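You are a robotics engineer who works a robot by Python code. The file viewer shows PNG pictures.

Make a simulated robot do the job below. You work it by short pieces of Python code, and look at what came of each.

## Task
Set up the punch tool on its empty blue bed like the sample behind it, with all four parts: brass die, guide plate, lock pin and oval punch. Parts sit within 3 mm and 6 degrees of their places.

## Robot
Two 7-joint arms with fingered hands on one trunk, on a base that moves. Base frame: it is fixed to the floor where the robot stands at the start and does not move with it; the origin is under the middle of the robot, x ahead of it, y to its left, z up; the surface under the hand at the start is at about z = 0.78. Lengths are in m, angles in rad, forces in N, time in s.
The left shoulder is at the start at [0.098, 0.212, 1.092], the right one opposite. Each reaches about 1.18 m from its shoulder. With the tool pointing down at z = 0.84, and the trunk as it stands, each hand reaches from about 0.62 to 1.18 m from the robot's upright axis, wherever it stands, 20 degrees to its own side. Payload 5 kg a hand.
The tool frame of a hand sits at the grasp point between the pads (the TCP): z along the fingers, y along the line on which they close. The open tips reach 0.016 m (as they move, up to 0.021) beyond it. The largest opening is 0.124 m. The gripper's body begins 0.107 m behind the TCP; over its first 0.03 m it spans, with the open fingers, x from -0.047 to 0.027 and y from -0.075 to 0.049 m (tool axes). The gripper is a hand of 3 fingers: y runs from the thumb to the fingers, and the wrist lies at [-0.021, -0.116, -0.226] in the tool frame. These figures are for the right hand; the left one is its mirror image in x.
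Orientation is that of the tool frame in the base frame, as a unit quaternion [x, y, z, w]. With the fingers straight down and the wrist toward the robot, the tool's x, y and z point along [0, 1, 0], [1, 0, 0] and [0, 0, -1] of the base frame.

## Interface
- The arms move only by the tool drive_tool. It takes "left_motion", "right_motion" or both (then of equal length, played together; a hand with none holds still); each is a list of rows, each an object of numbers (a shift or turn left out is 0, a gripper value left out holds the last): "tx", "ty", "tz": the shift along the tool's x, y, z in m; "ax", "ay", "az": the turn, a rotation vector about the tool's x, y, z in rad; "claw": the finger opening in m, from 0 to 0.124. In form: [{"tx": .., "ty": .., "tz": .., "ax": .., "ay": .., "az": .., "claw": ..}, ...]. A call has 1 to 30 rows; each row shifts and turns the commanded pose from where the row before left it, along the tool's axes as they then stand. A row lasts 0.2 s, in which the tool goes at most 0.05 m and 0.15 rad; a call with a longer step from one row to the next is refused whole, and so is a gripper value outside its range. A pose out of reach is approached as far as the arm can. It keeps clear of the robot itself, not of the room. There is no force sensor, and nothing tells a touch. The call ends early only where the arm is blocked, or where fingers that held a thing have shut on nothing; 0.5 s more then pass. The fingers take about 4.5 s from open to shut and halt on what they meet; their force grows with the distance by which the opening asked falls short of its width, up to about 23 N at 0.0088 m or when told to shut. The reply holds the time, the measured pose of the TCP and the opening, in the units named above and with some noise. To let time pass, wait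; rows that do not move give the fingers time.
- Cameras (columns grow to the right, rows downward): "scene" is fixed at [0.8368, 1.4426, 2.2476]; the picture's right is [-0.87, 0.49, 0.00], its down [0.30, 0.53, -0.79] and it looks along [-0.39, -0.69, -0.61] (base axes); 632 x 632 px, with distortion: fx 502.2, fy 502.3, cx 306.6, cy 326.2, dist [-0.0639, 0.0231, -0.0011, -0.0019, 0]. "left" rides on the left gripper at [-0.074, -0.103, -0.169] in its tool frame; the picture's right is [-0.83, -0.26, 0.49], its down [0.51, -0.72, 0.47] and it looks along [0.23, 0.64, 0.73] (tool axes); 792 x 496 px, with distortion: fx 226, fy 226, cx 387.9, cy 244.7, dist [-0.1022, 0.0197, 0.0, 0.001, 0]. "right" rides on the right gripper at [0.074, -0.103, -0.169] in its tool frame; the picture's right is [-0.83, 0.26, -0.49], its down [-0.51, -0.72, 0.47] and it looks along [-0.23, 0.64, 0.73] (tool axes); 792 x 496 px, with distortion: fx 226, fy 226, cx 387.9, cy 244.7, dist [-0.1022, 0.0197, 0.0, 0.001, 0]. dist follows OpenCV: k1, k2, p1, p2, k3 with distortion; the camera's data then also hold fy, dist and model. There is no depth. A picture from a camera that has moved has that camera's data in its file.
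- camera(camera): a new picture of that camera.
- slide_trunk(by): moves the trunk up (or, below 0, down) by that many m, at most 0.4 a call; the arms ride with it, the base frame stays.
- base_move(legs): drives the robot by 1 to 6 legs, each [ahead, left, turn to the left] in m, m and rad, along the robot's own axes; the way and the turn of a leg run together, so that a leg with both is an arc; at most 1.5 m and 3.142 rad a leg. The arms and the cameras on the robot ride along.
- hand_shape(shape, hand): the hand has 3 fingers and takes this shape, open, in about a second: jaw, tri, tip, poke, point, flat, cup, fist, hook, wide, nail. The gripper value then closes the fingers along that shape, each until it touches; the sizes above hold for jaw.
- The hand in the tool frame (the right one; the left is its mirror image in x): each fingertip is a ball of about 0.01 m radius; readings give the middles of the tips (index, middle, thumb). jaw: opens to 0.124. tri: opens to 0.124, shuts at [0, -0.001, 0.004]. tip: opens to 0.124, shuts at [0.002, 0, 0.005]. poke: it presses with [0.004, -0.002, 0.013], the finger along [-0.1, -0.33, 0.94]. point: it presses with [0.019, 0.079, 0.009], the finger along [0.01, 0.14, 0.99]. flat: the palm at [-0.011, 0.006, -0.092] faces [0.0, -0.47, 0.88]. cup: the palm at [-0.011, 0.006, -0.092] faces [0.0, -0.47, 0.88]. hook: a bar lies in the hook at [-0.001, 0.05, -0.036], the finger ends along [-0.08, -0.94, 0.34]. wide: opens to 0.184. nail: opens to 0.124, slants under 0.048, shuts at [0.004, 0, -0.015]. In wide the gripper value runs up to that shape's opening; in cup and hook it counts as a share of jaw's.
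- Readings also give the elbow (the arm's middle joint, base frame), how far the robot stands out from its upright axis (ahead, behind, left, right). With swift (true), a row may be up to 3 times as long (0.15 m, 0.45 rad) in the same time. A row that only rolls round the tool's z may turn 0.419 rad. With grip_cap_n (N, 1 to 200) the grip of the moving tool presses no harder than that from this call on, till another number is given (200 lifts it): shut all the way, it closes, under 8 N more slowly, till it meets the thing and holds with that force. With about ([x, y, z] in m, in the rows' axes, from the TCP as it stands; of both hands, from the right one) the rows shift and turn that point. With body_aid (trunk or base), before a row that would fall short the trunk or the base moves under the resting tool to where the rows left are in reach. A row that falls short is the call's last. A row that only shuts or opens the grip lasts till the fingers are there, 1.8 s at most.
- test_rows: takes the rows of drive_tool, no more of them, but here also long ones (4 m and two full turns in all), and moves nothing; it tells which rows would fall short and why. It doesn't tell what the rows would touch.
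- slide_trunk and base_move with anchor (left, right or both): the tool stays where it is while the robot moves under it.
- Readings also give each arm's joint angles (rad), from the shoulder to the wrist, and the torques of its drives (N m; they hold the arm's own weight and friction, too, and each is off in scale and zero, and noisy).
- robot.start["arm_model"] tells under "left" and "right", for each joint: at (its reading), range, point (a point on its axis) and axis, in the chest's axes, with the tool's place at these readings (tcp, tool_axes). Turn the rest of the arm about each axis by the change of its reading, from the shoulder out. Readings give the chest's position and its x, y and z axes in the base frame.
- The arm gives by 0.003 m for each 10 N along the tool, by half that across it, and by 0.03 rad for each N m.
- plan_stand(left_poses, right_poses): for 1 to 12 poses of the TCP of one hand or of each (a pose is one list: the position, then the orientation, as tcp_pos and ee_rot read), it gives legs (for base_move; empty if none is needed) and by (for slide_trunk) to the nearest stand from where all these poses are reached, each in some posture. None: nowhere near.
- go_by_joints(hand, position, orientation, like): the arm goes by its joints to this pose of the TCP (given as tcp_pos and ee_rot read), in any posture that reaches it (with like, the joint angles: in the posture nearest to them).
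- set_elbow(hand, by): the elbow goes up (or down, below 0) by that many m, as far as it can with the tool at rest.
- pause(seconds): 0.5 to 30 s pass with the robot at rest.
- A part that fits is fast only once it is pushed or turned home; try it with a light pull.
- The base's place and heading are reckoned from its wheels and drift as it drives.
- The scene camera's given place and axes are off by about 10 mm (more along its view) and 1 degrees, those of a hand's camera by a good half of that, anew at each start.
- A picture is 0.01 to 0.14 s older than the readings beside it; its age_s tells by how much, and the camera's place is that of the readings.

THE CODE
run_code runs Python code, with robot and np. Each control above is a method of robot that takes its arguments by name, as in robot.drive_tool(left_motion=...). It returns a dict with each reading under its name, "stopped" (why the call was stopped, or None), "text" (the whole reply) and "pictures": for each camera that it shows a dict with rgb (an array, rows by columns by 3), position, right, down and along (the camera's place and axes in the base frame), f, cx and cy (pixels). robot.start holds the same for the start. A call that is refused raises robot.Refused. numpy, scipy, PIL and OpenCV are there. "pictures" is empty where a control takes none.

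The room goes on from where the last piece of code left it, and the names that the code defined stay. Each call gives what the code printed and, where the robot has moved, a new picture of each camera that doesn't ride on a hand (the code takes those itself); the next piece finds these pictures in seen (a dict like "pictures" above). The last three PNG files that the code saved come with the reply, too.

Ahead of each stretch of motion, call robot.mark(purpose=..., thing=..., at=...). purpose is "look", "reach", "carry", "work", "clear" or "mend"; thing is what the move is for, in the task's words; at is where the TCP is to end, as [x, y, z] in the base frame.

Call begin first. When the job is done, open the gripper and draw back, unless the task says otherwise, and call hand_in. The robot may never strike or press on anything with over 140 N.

Request:
begin()

```text
The code runs in /workdir/runs/start0.
time_s: 0.0
left_tcp_pos: [0.6724, 0.4867, 1.0902]
left_ee_rot: [0.707, 0.707, 0.0, 0.0]
left_gripper_width: 0.1235
left_shape: jaw
left_fingertips: [[-0.0093, 0.0705, 0.004], [0.0154, 0.071, 0.0047], [0.0, -0.0726, 0.0019]]
left_joint angles: [1.527, 1.087, -0.12, 1.913, 1.169, -1.864, 0.374]
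left_joint torques: [38.65, 12.26, 9.76, 3.74, -0.27, 0.75, -0.19]
left_elbow: [0.2979, 0.6312, 0.9806]
right_tcp_pos: [0.7376, -0.1709, 1.0768]
right_ee_rot: [0.707, 0.707, 0.0, 0.0]
right_gripper_width: 0.1236
right_shape: jaw
right_fingertips: [[0.0091, 0.0711, 0.0047], [-0.016, 0.0722, 0.0047], [-0.0002, -0.0712, 0.002]]
right_joint angles: [2.059, 0.777, -0.906, 1.979, -2.046, 1.817, -2.183]
right_joint torques: [29.01, -0.18, 25.75, 0.62, -1.68, -0.98, -0.29]
right_elbow: [0.4579, -0.5276, 1.0649]
trunk travel left (down, up): [-0.281, 0.283]
robot x, y, heading: [0.0018, -0.0039, -0.001]
stands out: [0.834, 0.296, 0.725, 0.62]
chest position: [0.0823, -0.0006, 1.1041]
chest axes: [[0.8101, 0.0, -0.5862], [0.0, 1.0, 0.0], [0.5862, 0.0, 0.8101]]
at 0 s; pictures: scene
```

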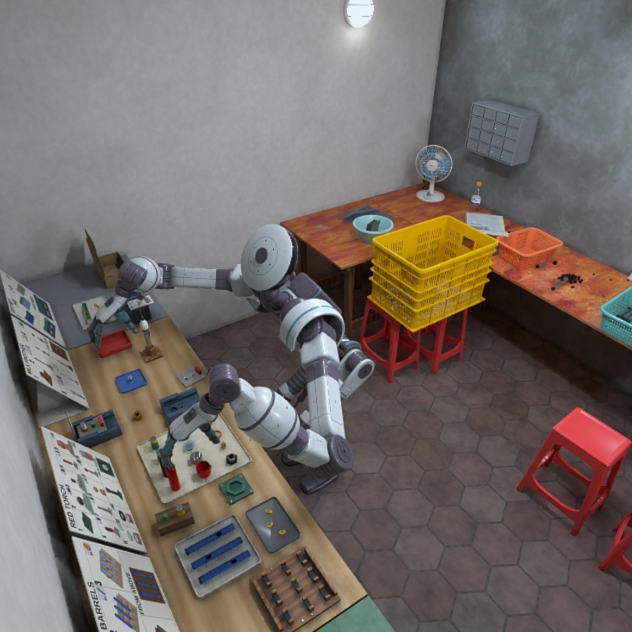

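```python
from PIL import Image
import cv2, json
def save(a,name,sc=1,crop=None):
    if crop: a=a[crop[1]:crop[3],crop[0]:crop[2]]
    im=Image.fromarray(np.asarray(a).astype(np.uint8))
    if sc!=1: im=im.resize((int(im.width*sc),int(im.height*sc)),Image.LANCZOS)
    im.save(name)
print(robot.start.keys())
L0=robot.camera(camera='left'); R0=robot.camera(camera='right'); S0=robot.camera(camera='scene')
print(L0['text'])
L0=L0['pictures']['left'];R0=R0['pictures']['right'];S0=S0['pictures']['scene']
print({k:v for k,v in L0.items() if k!='rgb'})
print({k:v for k,v in R0.items() if k!='rgb'})
print({k:v for k,v in S0.items() if k!='rgb'})
save(L0['rgb'],'l.png',2);save(R0['rgb'],'r.png',2);save(S0['rgb'],'s.png',5,(40,300,300,560))
print(robot.start['arm_model'])
```

```text
dict_keys(['stopped', 'text', 'time_s', 'left_tcp_pos', 'left_ee_rot', 'left_gripper_width', 'left_shape', 'left_fingertips', 'left_joint angles', 'left_joint torques', 'left_elbow', 'right_tcp_pos', 'right_ee_rot', 'right_gripper_width', 'right_shape', 'right_fingertips', 'right_joint angles', 'right_joint torques', 'right_elbow', 'trunk travel left (down, up)', 'robot x, y, heading', 'stands out', 'chest position', 'chest axes', 'pictures', 'arm_model'])
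taken
{'position': array([0.5673, 0.4131, 1.2598]), 'right': array([-0.262 , -0.8303, -0.492 ]), 'down': array([-0.7218,  0.507 , -0.4712]), 'along': array([ 0.6407,  0.2317, -0.732 ]), 'f': 226.0, 'cx': 387.9, 'cy': 244.7, 'fy': 226.0, 'dist': array([-0.1022,  0.0197,  0.    ,  0.001 ,  0.    ]), 'model': 'radial', 'age_s': 0.022}
{'position': array([ 0.6352, -0.0955,  1.2471]), 'right': array([ 0.2617, -0.8293,  0.4938]), 'down': array([-0.7217, -0.5078, -0.4704]), 'along': array([ 0.641 , -0.2332, -0.7314]), 'f': 226.0, 'cx': 387.9, 'cy': 244.7, 'fy': 226.0, 'dist': array([-0.1022,  0.0197,  0.    ,  0.001 ,  0.    ]), 'model': 'radial', 'age_s': 0.032}
{'position': array([0.8368, 1.4426, 2.2476]), 'right': array([-0.8705,  0.4922,  0.    ]), 'down': array([ 0.3009,  0.5321, -0.7914]), 'along': array([-0.3895, -0.6889, -0.6113]), 'f': 502.2, 'cx': 306.6, 'cy': 326.2, 'fy': 502.3, 'dist': array([-0.0639,  0.0231, -0.0011, -0.0019,  0.    ]), 'model': 'radial', 'age_s': 0.02}
{'left': {'at': [1.52646, 1.08717, -0.12078, 1.91253, 1.16867, -1.86419, 0.3742], 'range': [[-1.15192, 2.96706], [-0.40143, 2.56563], [-2.56563, 2.56563], [0.03491, 2.51327], [-2.86234, 2.86234], [-2.00713, 2.00713], [-3.00197, 3.00197]], 'point': [[0.02, 0.1279, 0.0], [0.02, 0.2117, 0.0], [0.0867, 0.3388, -0.003], [0.2476, 0.6333, 0.0256], [0.2632, 0.6131, 0.1692], [0.259, 0.5082, 0.4505], [0.3116, 0.5082, 0.4343]], 'axis': [[0.0, -1.0, 0.0], [0.0442, 0.0, 0.999], [-0.4645, -0.8853, 0.0206], [0.8727, -0.4616, -0.1593], [0.0139, 0.3495, -0.9368], [-0.1076, -0.9309, -0.3489], [-0.9556, 0.0001, 0.2946]], 'slides': [False, False, False, False, False, False, False], 'tcp': [0.485, 0.4868, 0.3356], 'tool_axes': [[-0.0001, 1.0, -0.0004], [0.8104, 0.0003, 0.5859], [0.5859, -0.0003, -0.8104]]}, 'right': {'at':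 [2.05966, 0.77632, -0.90548, 1.97903, -2.04518, 1.81759, -2.18393], 'range': [[-1.15192, 2.96706], [-0.40143, 2.56563], [-2.56563, 2.56563], [0.03491, 2.51327], [-2.86234, 2.86234], [-2.00713, 2.00713], [-3.00197, 3.00197]], 'point': [[0.02, -0.128, 0.0], [0.02, -0.2117, 0.0], [0.1104, -0.3123, 0.0481], [0.3284, -0.5268, 0.1892], [0.3421, -0.4298, 0.2971], [0.3213, -0.1915, 0.4787], [0.3738, -0.1915, 0.4626]], 'axis': [[0.0, -1.0, 0.0], [0.4696, 0.0, -0.8829], [0.6299, -0.7007, 0.3351], [-0.7513, -0.4405, 0.4914], [-0.0695, 0.7933, 0.6048], [-0.2406, 0.575, -0.7819], [0.9558, 0.0001, -0.2941]], 'slides': [False, False, False, False, False, False, False], 'tcp': [0.5473, -0.1702, 0.3639], 'tool_axes': [[-0.0002, 1.0, -0.0005], [0.8101, 0.0005, 0.5863], [0.5863, -0.0003, -0.8101]]}}
at 0 s; pictures: l.png, r.png, s.png
```

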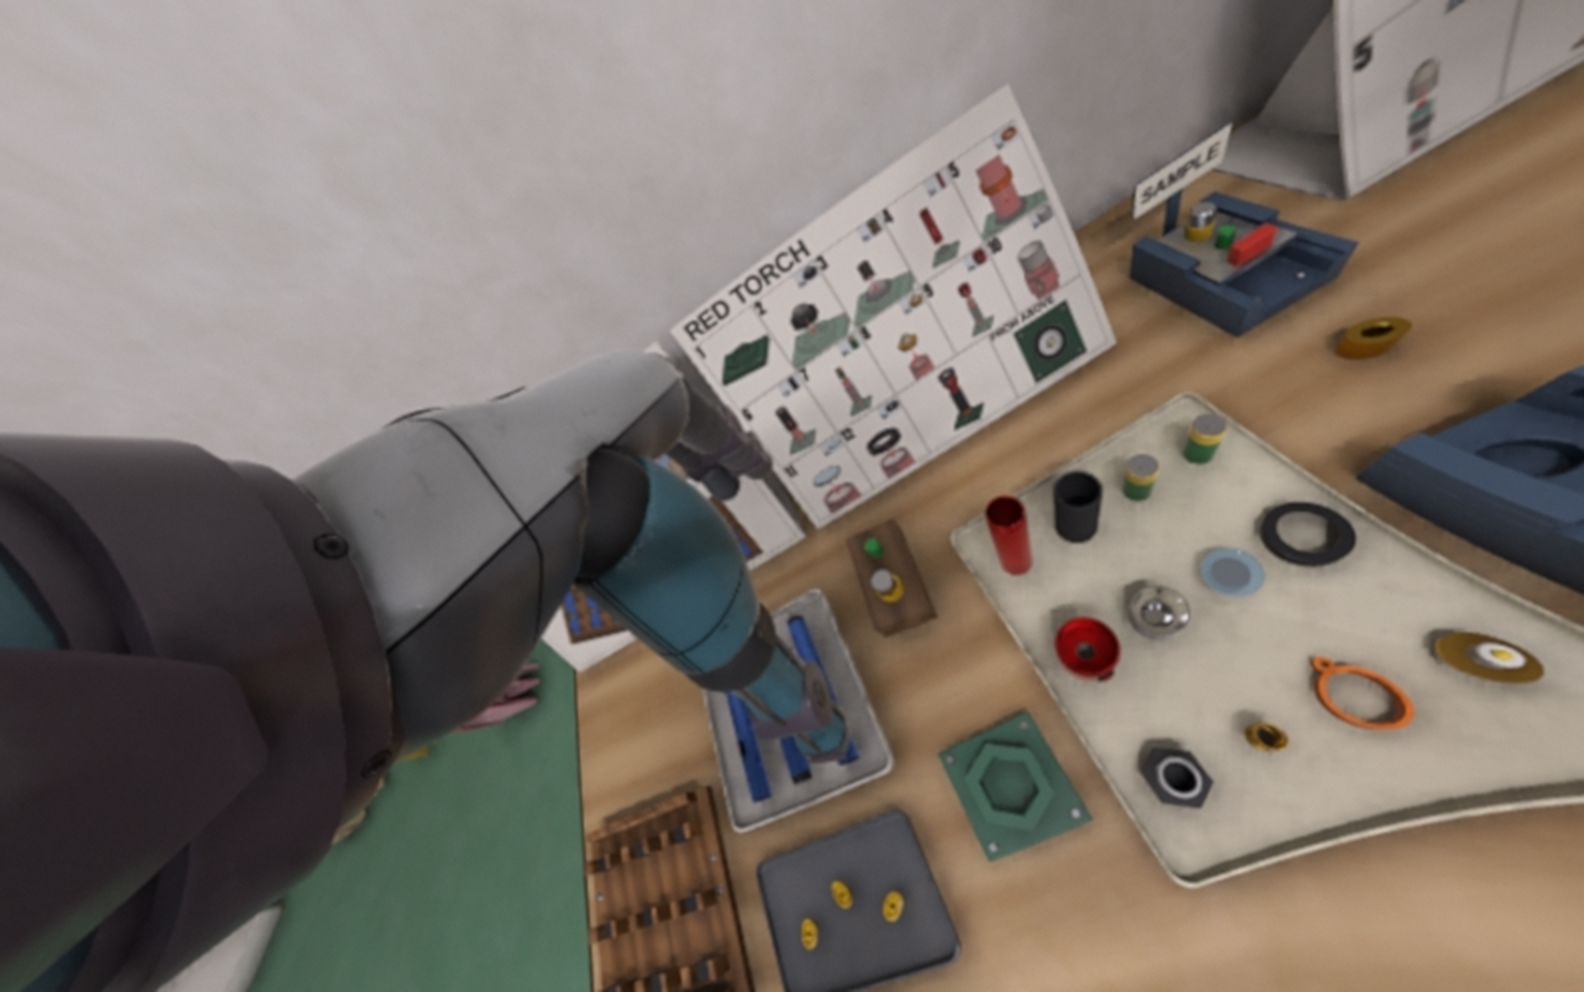

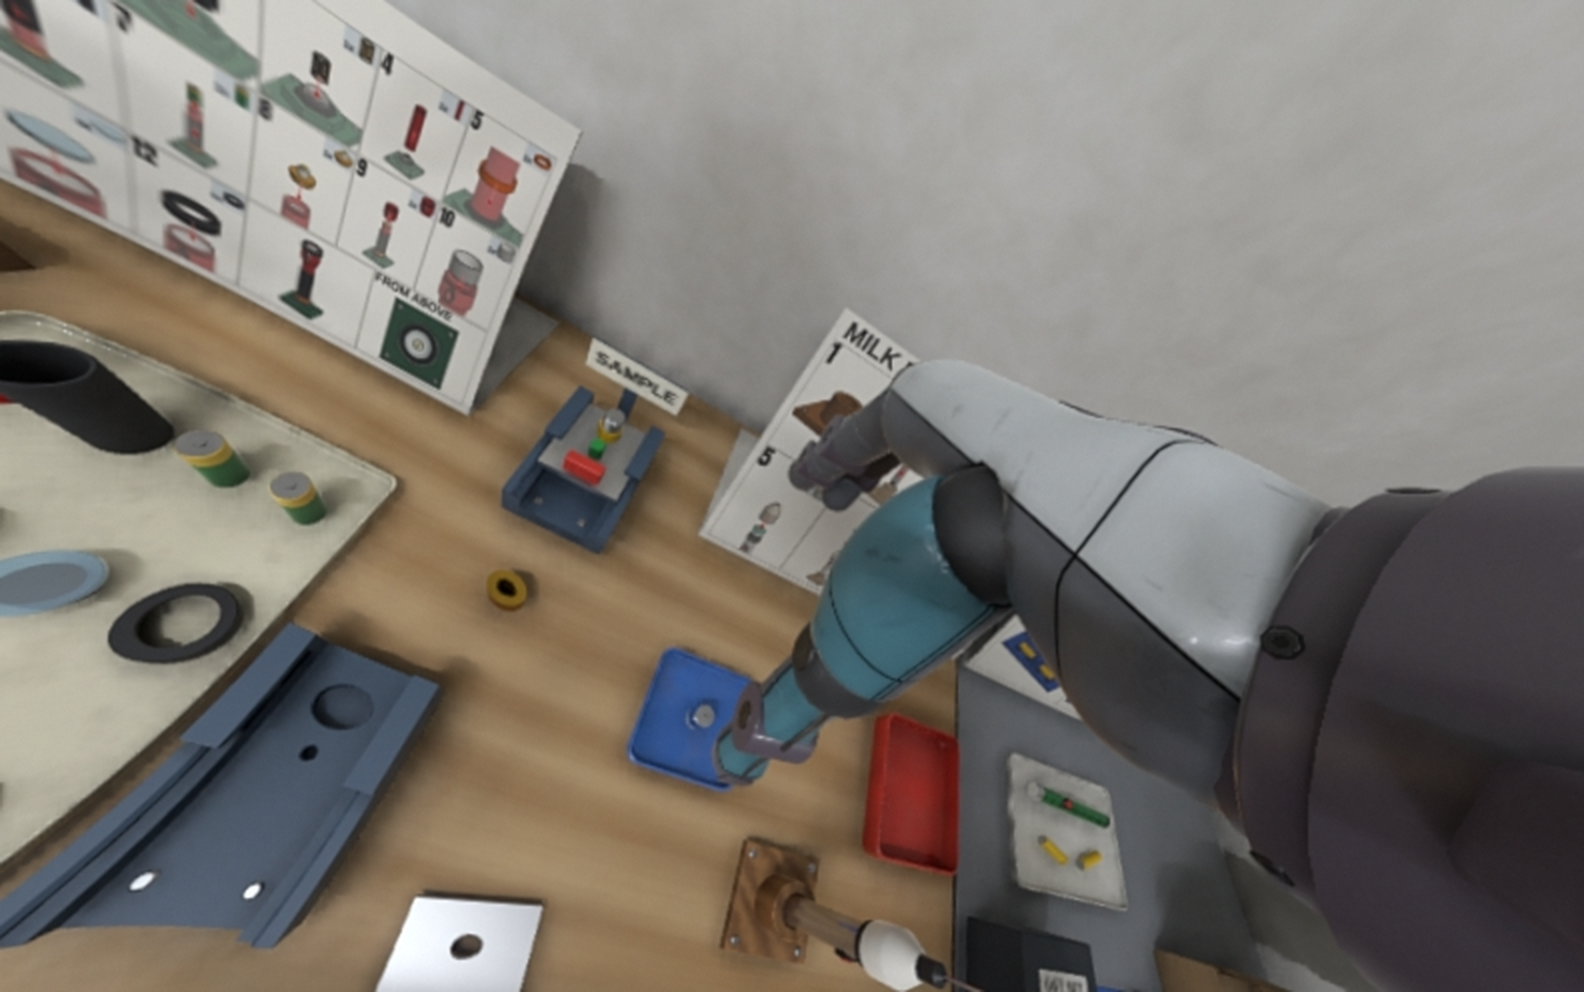

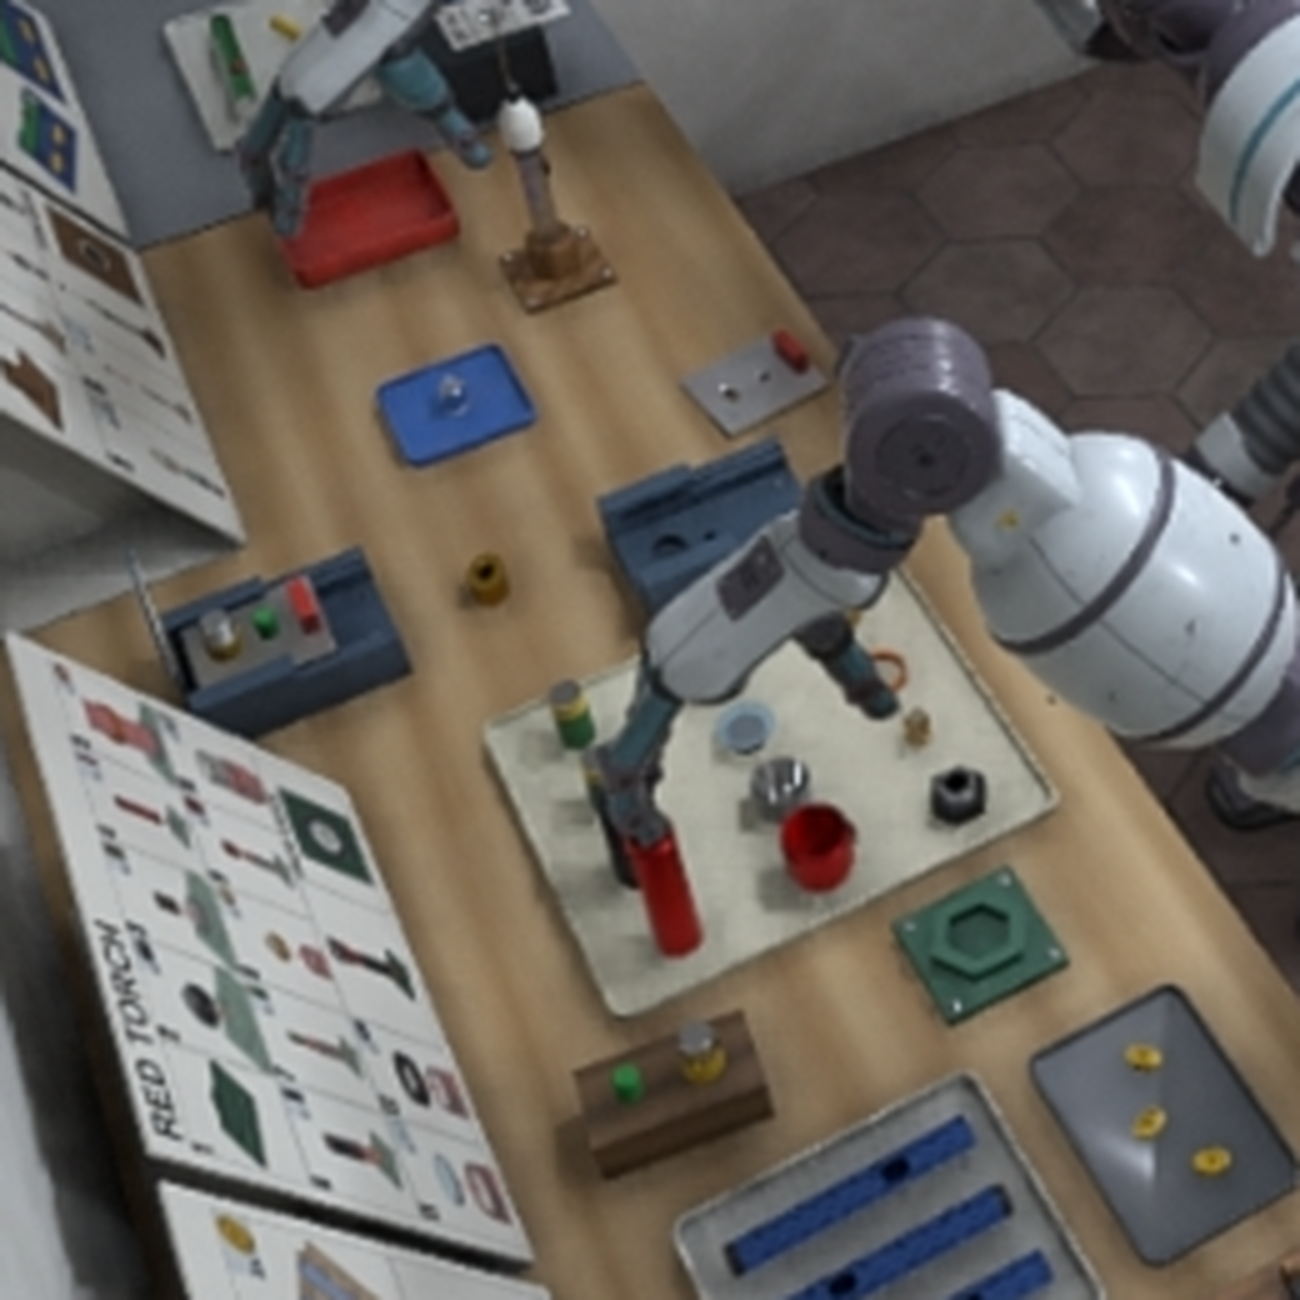

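```python
from scipy.spatial.transform import Rotation as Rot
from scipy.optimize import least_squares
def grab(name,n=6):
    ps=[robot.camera(camera=name)['pictures'][name] for _ in range(n)]
    c=dict(ps[-1]); c['rgb']=np.mean([p['rgb'].astype(float) for p in ps],0)
    for k in ('position','right','down','along'): c[k]=np.mean([p[k] for p in ps],0)
    c['name']=name
    return c
def camR(c):
    M=np.array([c['right'],c['down'],c['along']]).T
    u,_,v=np.linalg.svd(M); return u@v
def Kmat(c): return np.array([[c['f'],0,c['cx']],[0,c['fy'],c['cy']],[0,0,1.]])
def proj(c,P):
    P=np.asarray(P,float); sh=P.shape[:-1]
    q=(P.reshape(-1,3)-c['position'])@camR(c)
    x=q[:,0]/q[:,2];y=q[:,1]/q[:,2];r2=x*x+y*y
    k1,k2,p1,p2,k3=c['dist'];d=1+k1*r2+k2*r2*r2+k3*r2**3
    xd=x*d+2*p1*x*y+p2*(r2+2*x*x); yd=y*d+p1*(r2+2*y*y)+2*p2*x*y
    return np.stack([c['f']*xd+c['cx'],c['fy']*yd+c['cy']],-1).reshape(*sh,2)
def ray(c,uv):
    xd=(uv[0]-c['cx'])/c['f'];yd=(uv[1]-c['cy'])/c['fy']
    k1,k2,p1,p2,k3=c['dist']
    def f(p):
        x,y=p;r2=x*x+y*y;d=1+k1*r2+k2*r2*r2
        return [x*d+2*p1*x*y+p2*(r2+2*x*x)-xd,y*d+p1*(r2+2*y*y)+2*p2*x*y-yd]
    x,y=least_squares(f,[xd,yd]).x
    d=camR(c)@np.array([x,y,1]);return d/np.linalg.norm(d)
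def onz(c,uv,z):
    d=ray(c,uv);return c['position']+d*(z-c['position'][2])/d[2]
def tri(obs):
    A=np.zeros((3,3));b=np.zeros(3)
    for c,uv in obs:
        d=ray(c,uv);M=np.eye(3)-np.outer(d,d);A+=M;b+=M@c['position']
    p=np.linalg.solve(A,b)
    return p,[np.round(proj(c,p)-uv,1) for c,uv in obs]
def zoom(c,box,sc,name=None,step=10,gain=1):
    x0,y0,x1,y1=box
    a=np.clip(c['rgb']*gain,0,255).astype(np.float32)
    W=int((x1-x0)*sc);H=int((y1-y0)*sc)
    mx,my=np.meshgrid(x0+np.arange(W)/sc,y0+np.arange(H)/sc)
    o=np.clip(cv2.remap(a,mx.astype(np.float32),my.astype(np.float32),cv2.INTER_CUBIC),0,255).astype(np.uint8)
    for x in range(int(np.ceil(x0/step)*step),x1,step):
        X=int((x-x0)*sc);cv2.line(o,(X,0),(X,8),(255,255,0),1);cv2.putText(o,str(x),(X-12,20),0,0.4,(255,255,0),1)
    for y in range(int(np.ceil(y0/step)*step),y1,step):
        Y=int((y-y0)*sc);cv2.line(o,(0,Y),(8,Y),(255,255,0),1);cv2.putText(o,str(y),(10,Y+4),0,0.4,(255,255,0),1)
    if name: Image.fromarray(o).save(name)
    return o
def ortho(c,xr,yr,z,res=0.0005,name=None,step=0.02,gain=1):
    # up = +x, left = +y
    xs=np.arange(xr[1],xr[0],-res);ys=np.arange(yr[1],yr[0],-res)
    Y,X=np.meshgrid(ys,xs)
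    uv=proj(c,np.stack([X,Y,np.full_like(X,z)],-1)).astype(np.float32)
    o=np.clip(cv2.remap((c['rgb']*gain).astype(np.float32),uv[...,0],uv[...,1],cv2.INTER_CUBIC),0,255).astype(np.uint8)
    for x in np.arange(np.ceil(xr[0]/step)*step,xr[1],step):
        r=int(round((xr[1]-x)/res));cv2.line(o,(0,r),(10,r),(255,255,0),1);cv2.putText(o,'%.3f'%x,(12,r+4),0,0.4,(255,255,0),1)
    for y in np.arange(np.ceil(yr[0]/step)*step,yr[1],step):
        r=int(round((yr[1]-y)/res));cv2.line(o,(r,0),(r,10),(255,255,0),1);cv2.putText(o,'%.3f'%y,(r-16,22),0,0.4,(255,255,0),1)
    if name: Image.fromarray(o).save(name)
    return o
L0=grab('left',10);R0=grab('right',10);S0=grab('scene',16)
zoom(R0,(235,160,355,320),8,'a.png',gain=1.3)
zoom(L0,(555,55,715,195),8,'b.png',gain=1.3)
zoom(S0,(60,355,220,455),9,'c.png',gain=1.3)
```

```text
at 0 s; pictures: a.png, b.png, c.png
```

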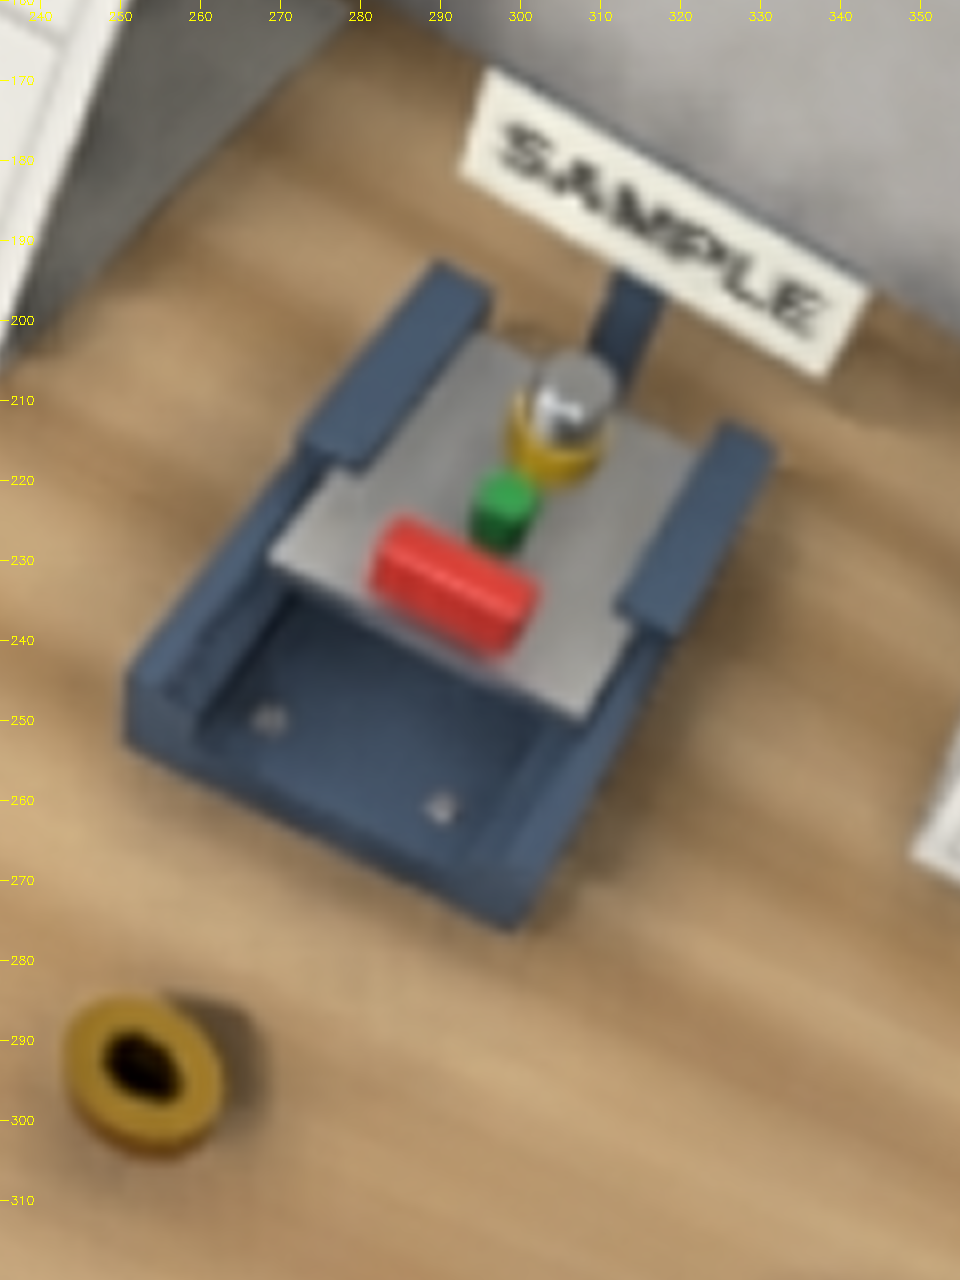

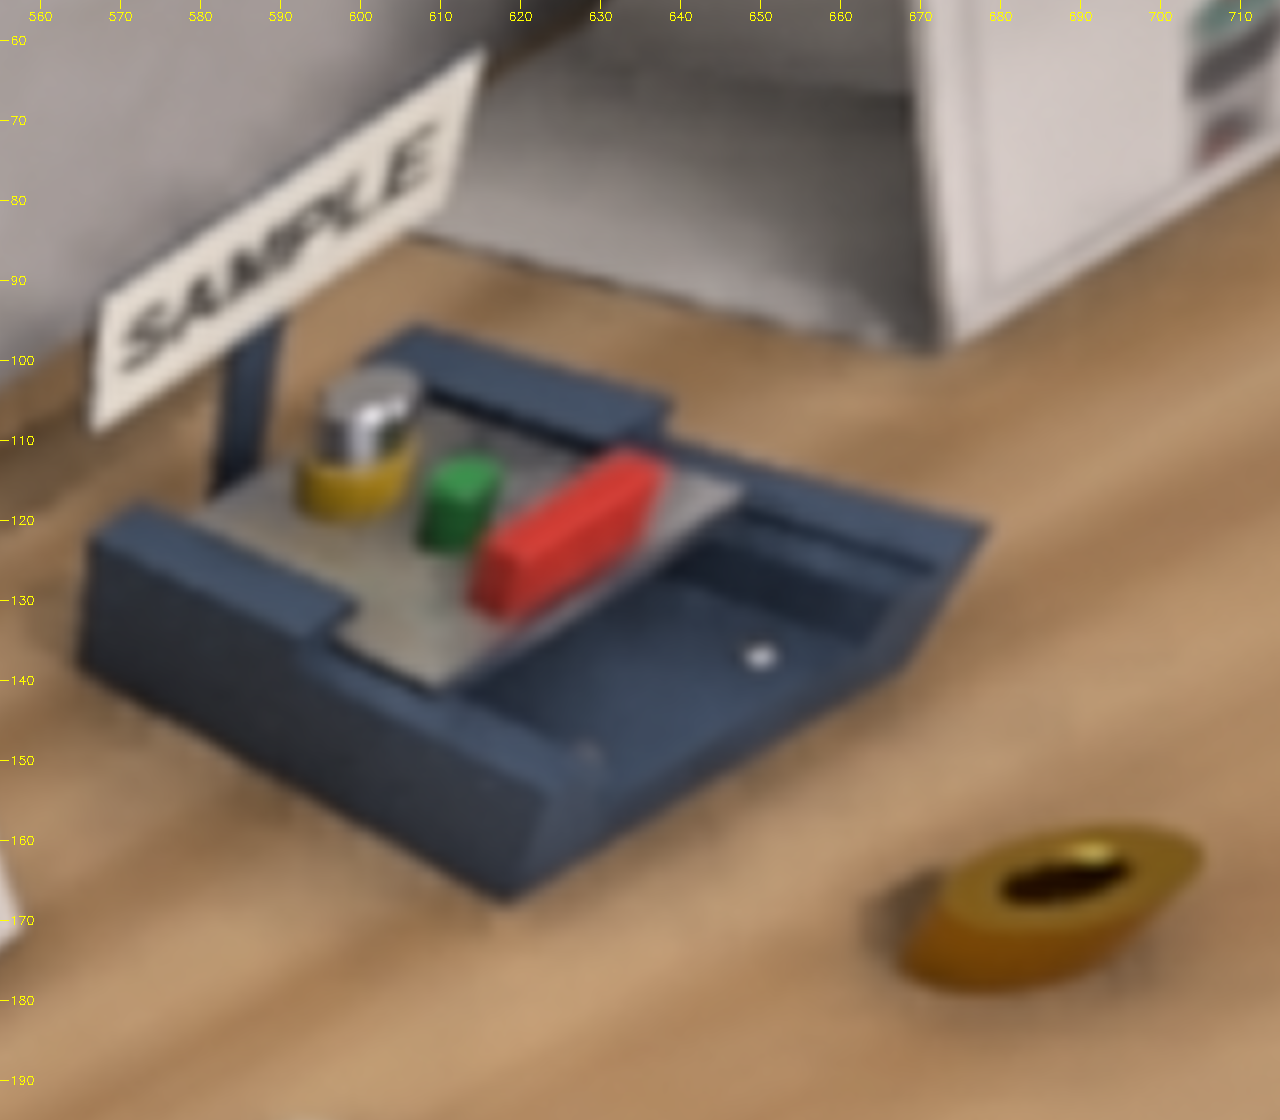

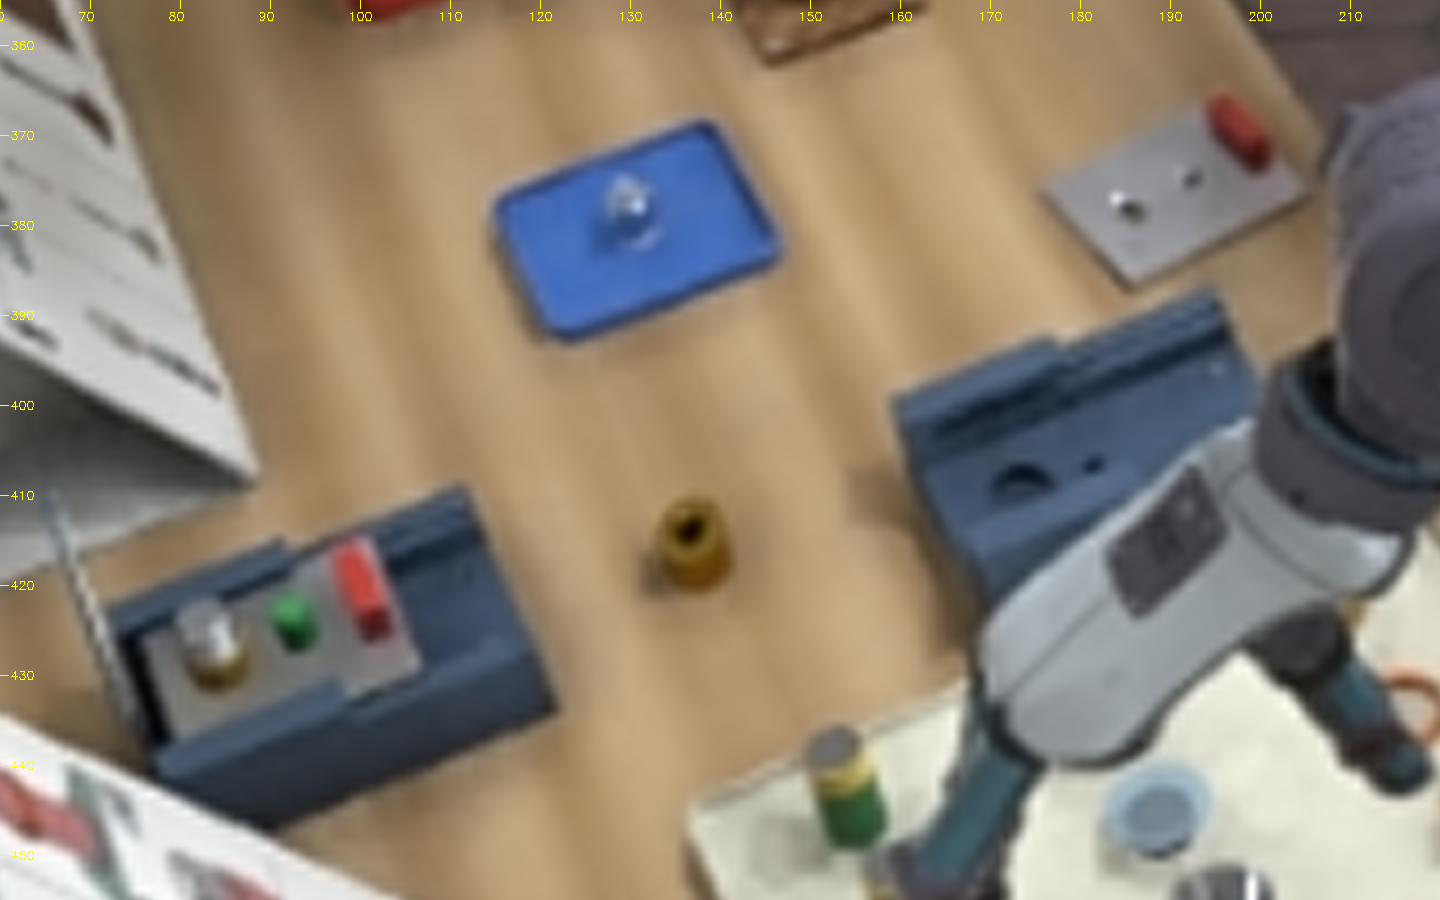

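```python
ortho(R0,(0.45,1.15),(-0.35,0.3),0.78,0.0006,'a.png',0.05,1.3)
ortho(L0,(0.45,1.15),(-0.1,0.8),0.78,0.0007,'b.png',0.05,1.3)
zoom(R0,(0,290,290,496),5,'c.png',gain=1.5)
```

```text
at 0 s; pictures: a.png, b.png, c.png
```

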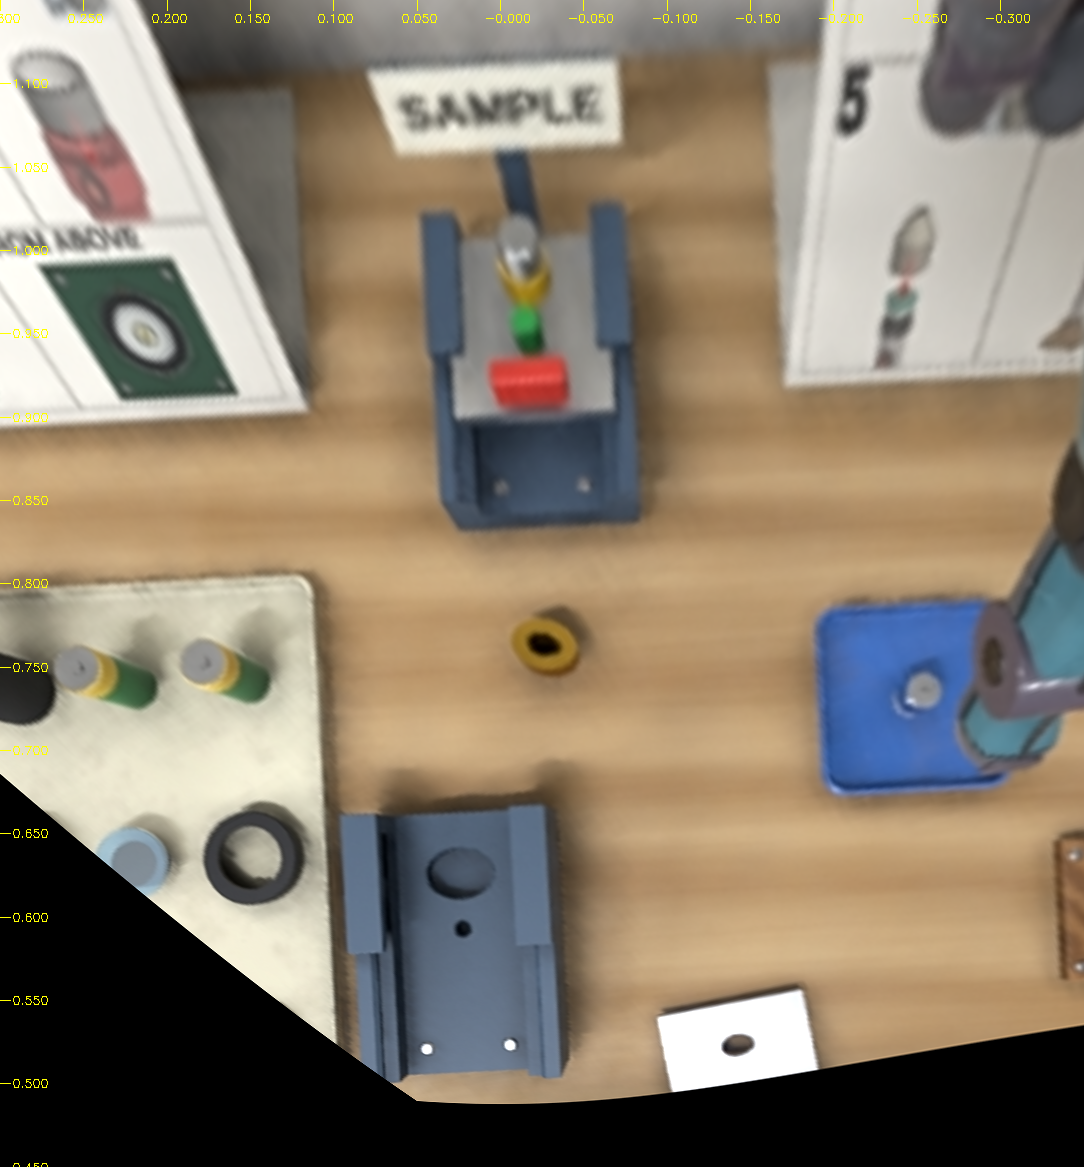

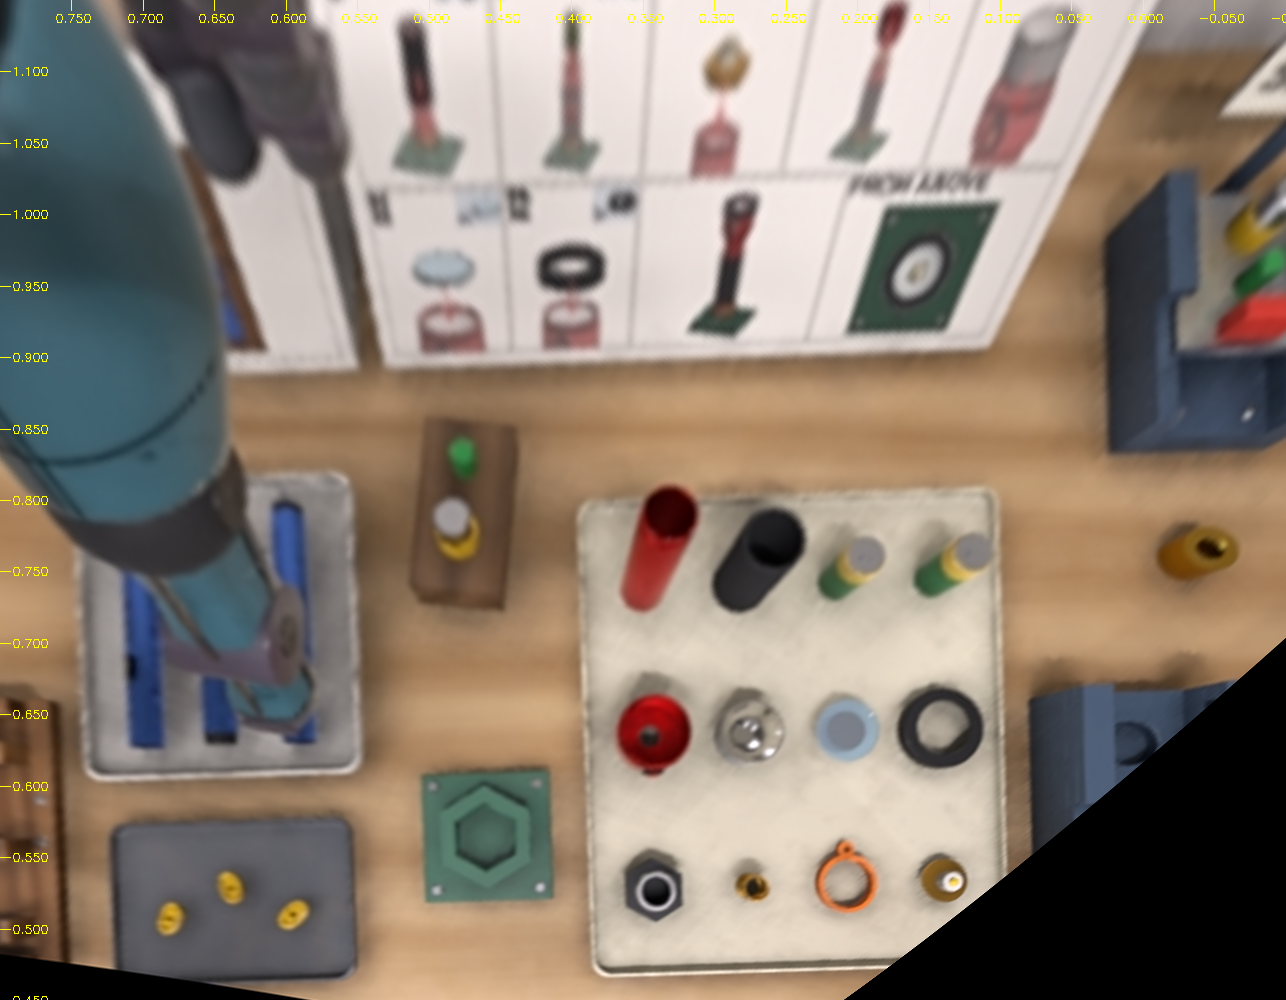

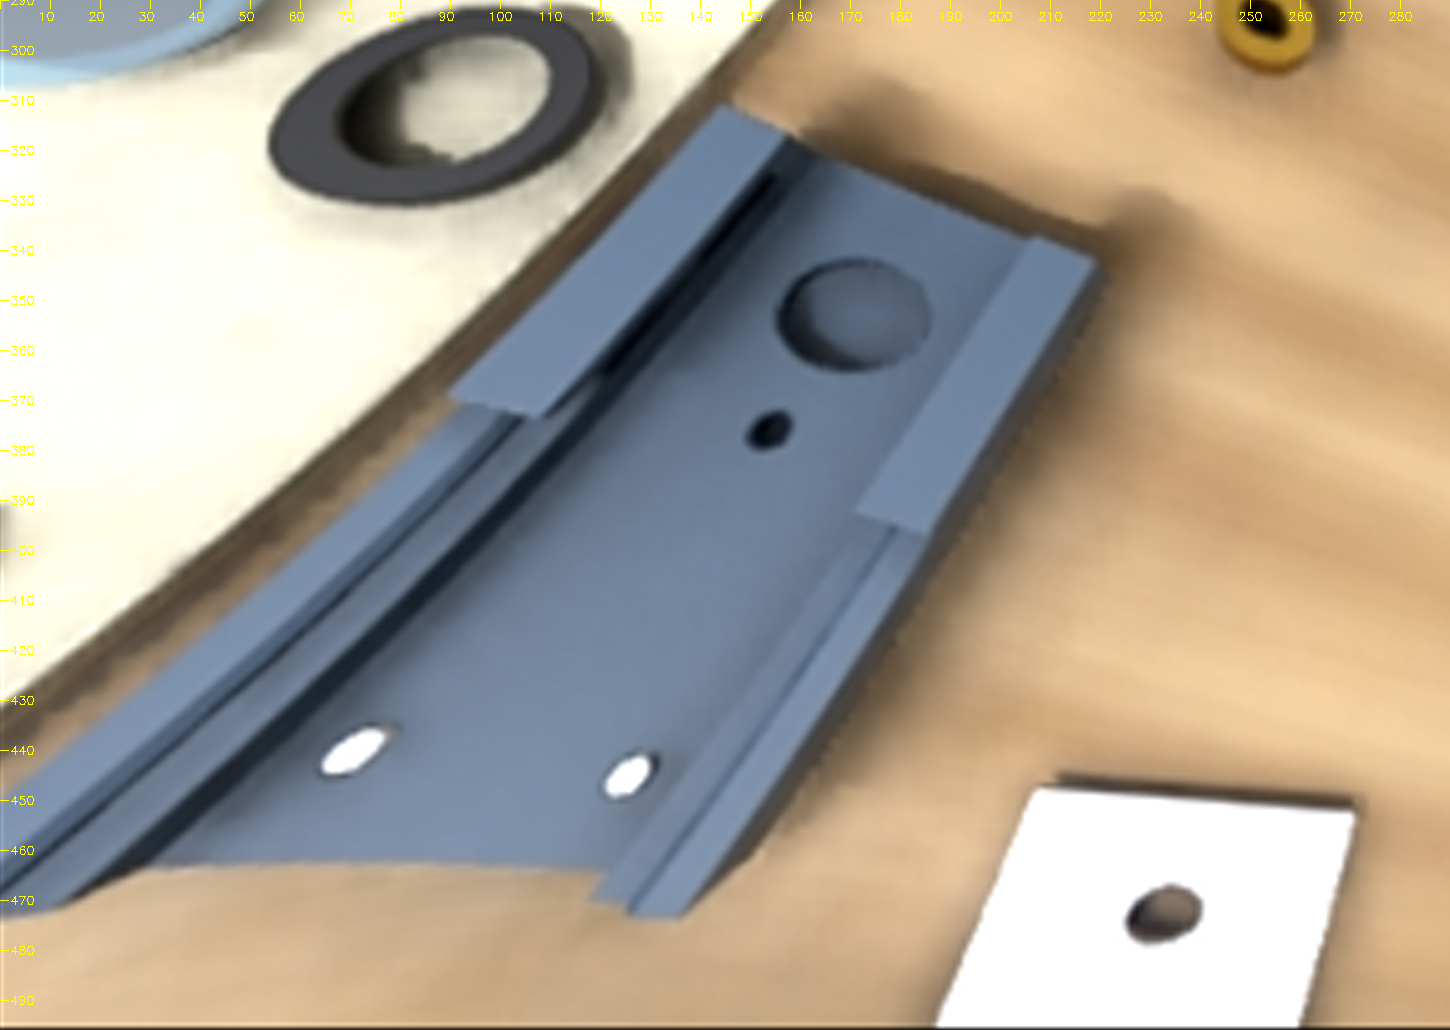

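```python
import time
pts={'s_fl':[(R0,(250.5,253)),(L0,(618.5,168)),(S0,(121.8,434))],
's_fr':[(R0,(299.5,276.5)),(L0,(668,138.5))],
's_scrL':[(R0,(268.7,250)),(L0,(628.5,149.5))],
's_scrR':[(R0,(290,261)),(L0,(650,137))],
'sign1':[(R0,(296,168.3)),(L0,(567.8,92))],
'sign2':[(R0,(344,196.3)),(L0,(615.7,60.7))],
'sign4':[(R0,(292.3,181.3)),(L0,(566.3,109.5))],
'die':[(R0,(252.8,293.3)),(L0,(688,165.2)),(S0,(136.7,413.7))],
'pin':[(R0,(298.2,221.8)),(L0,(613.3,114.5)),(S0,(92.3,422.7))],
'punch':[(R0,(307,207.6)),(L0,(602,103.5)),(S0,(82.6,423.7))],
'plateL':[(R0,(268.6,229.2)),(L0,(609.5,140.6)),(S0,(106.7,429.5))],
'plateR':[(R0,(307.8,249.6)),(L0,(648.3,116))],
'lipRbackout':[(R0,(332.3,216)),(L0,(607,95.5))],
'lipRfrontout':[(R0,(319.7,239.7)),(L0,(639.5,105)),(S0,(91.3,414.8))],
'wallRfront':[(R0,(303,268)),(L0,(679,120.7)),(S0,(111.5,408.8))],
'handle':[(R0,(292.5,231)),(L0,(626.5,118.5)),(S0,(99.6,419.2))]}
for k,v in pts.items(): 
    p,e=tri(v);print(k,np.round(p,4),e)
zoom(L0,(410,250,480,325),14,'a.png',gain=1.4)
zoom(S0,(148,495,202,540),20,'b.png',gain=1.4)
ortho(S0,(0.38,0.85),(-0.3,0.15),0.785,0.0005,'c.png',0.05,1.3)
```

```text
s_fl [0.8336 0.0239 0.7792] [array([ 0.6, -0.3]), array([-0.7,  0.3]), array([ 0.4, -0.2])]
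s_fr [ 0.8368 -0.0841  0.7806] [array([-0.3,  0.5]), array([-0.6, -0.4])]
s_scrL [ 0.8465 -0.0052  0.8025] [array([-0.1,  0.1]), array([-0.1, -0.1])]
s_scrR [ 0.8481 -0.052   0.8012] [array([-0.2,  0.4]), array([-0.3, -0.3])]
sign1 [0.978  0.0321 0.9084] [array([ 0.1, -0.2]), array([0.1, 0.2])]
sign2 [ 0.982  -0.0773  0.9083] [array([-0.1,  0.2]), array([-0.1, -0.2])]
sign4 [0.9786 0.0326 0.8677] [array([-0.1,  0.2]), array([-0.1, -0.2])]
die [ 0.7587 -0.0291  0.7993] [array([0.2, 0. ]), array([-0.2, -0.5]), array([0.3, 0.1])]
pin [ 0.9169 -0.0254  0.8406] [array([ 0.7, -0. ]), array([-1.5,  0.8]), array([ 0.4, -0.5])]
punch [ 0.9487 -0.0245  0.855 ] [array([0.5, 0.4]), array([-2.1,  1.1]), array([ 0.3, -0.8])]
plateL [0.8776 0.0154 0.8215] [array([0.6, 0.1]), array([-1.3,  0.4]), array([ 0.4, -0.4])]
plateR [ 0.8789 -0.0708  0.8243] [array([-0.1,  0.2]), array([-0.2, -0.1])]
lipRbackout [ 0.9813 -0.076   0.8349] [array([-0.1,  0.3]), array([-0.2, -0.3])]
lipRfrontout [ 0.9131 -0.0817  0.8279] [array([0.5, 0.2]), array([-2.1,  0.9]), array([ 0.4, -0.5])]
wallRfront [ 0.8385 -0.0831  0.8201] [array([0. , 0.9]), array([-2.6, -0.1]), array([ 0.3, -0.3])]
handle [ 0.8894 -0.0277  0.8418] [array([0.6, 0.1]), array([-1.4,  0.3]), array([ 0.5, -0.3])]
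at 0 s; pictures: a.png, b.png, c.png
```

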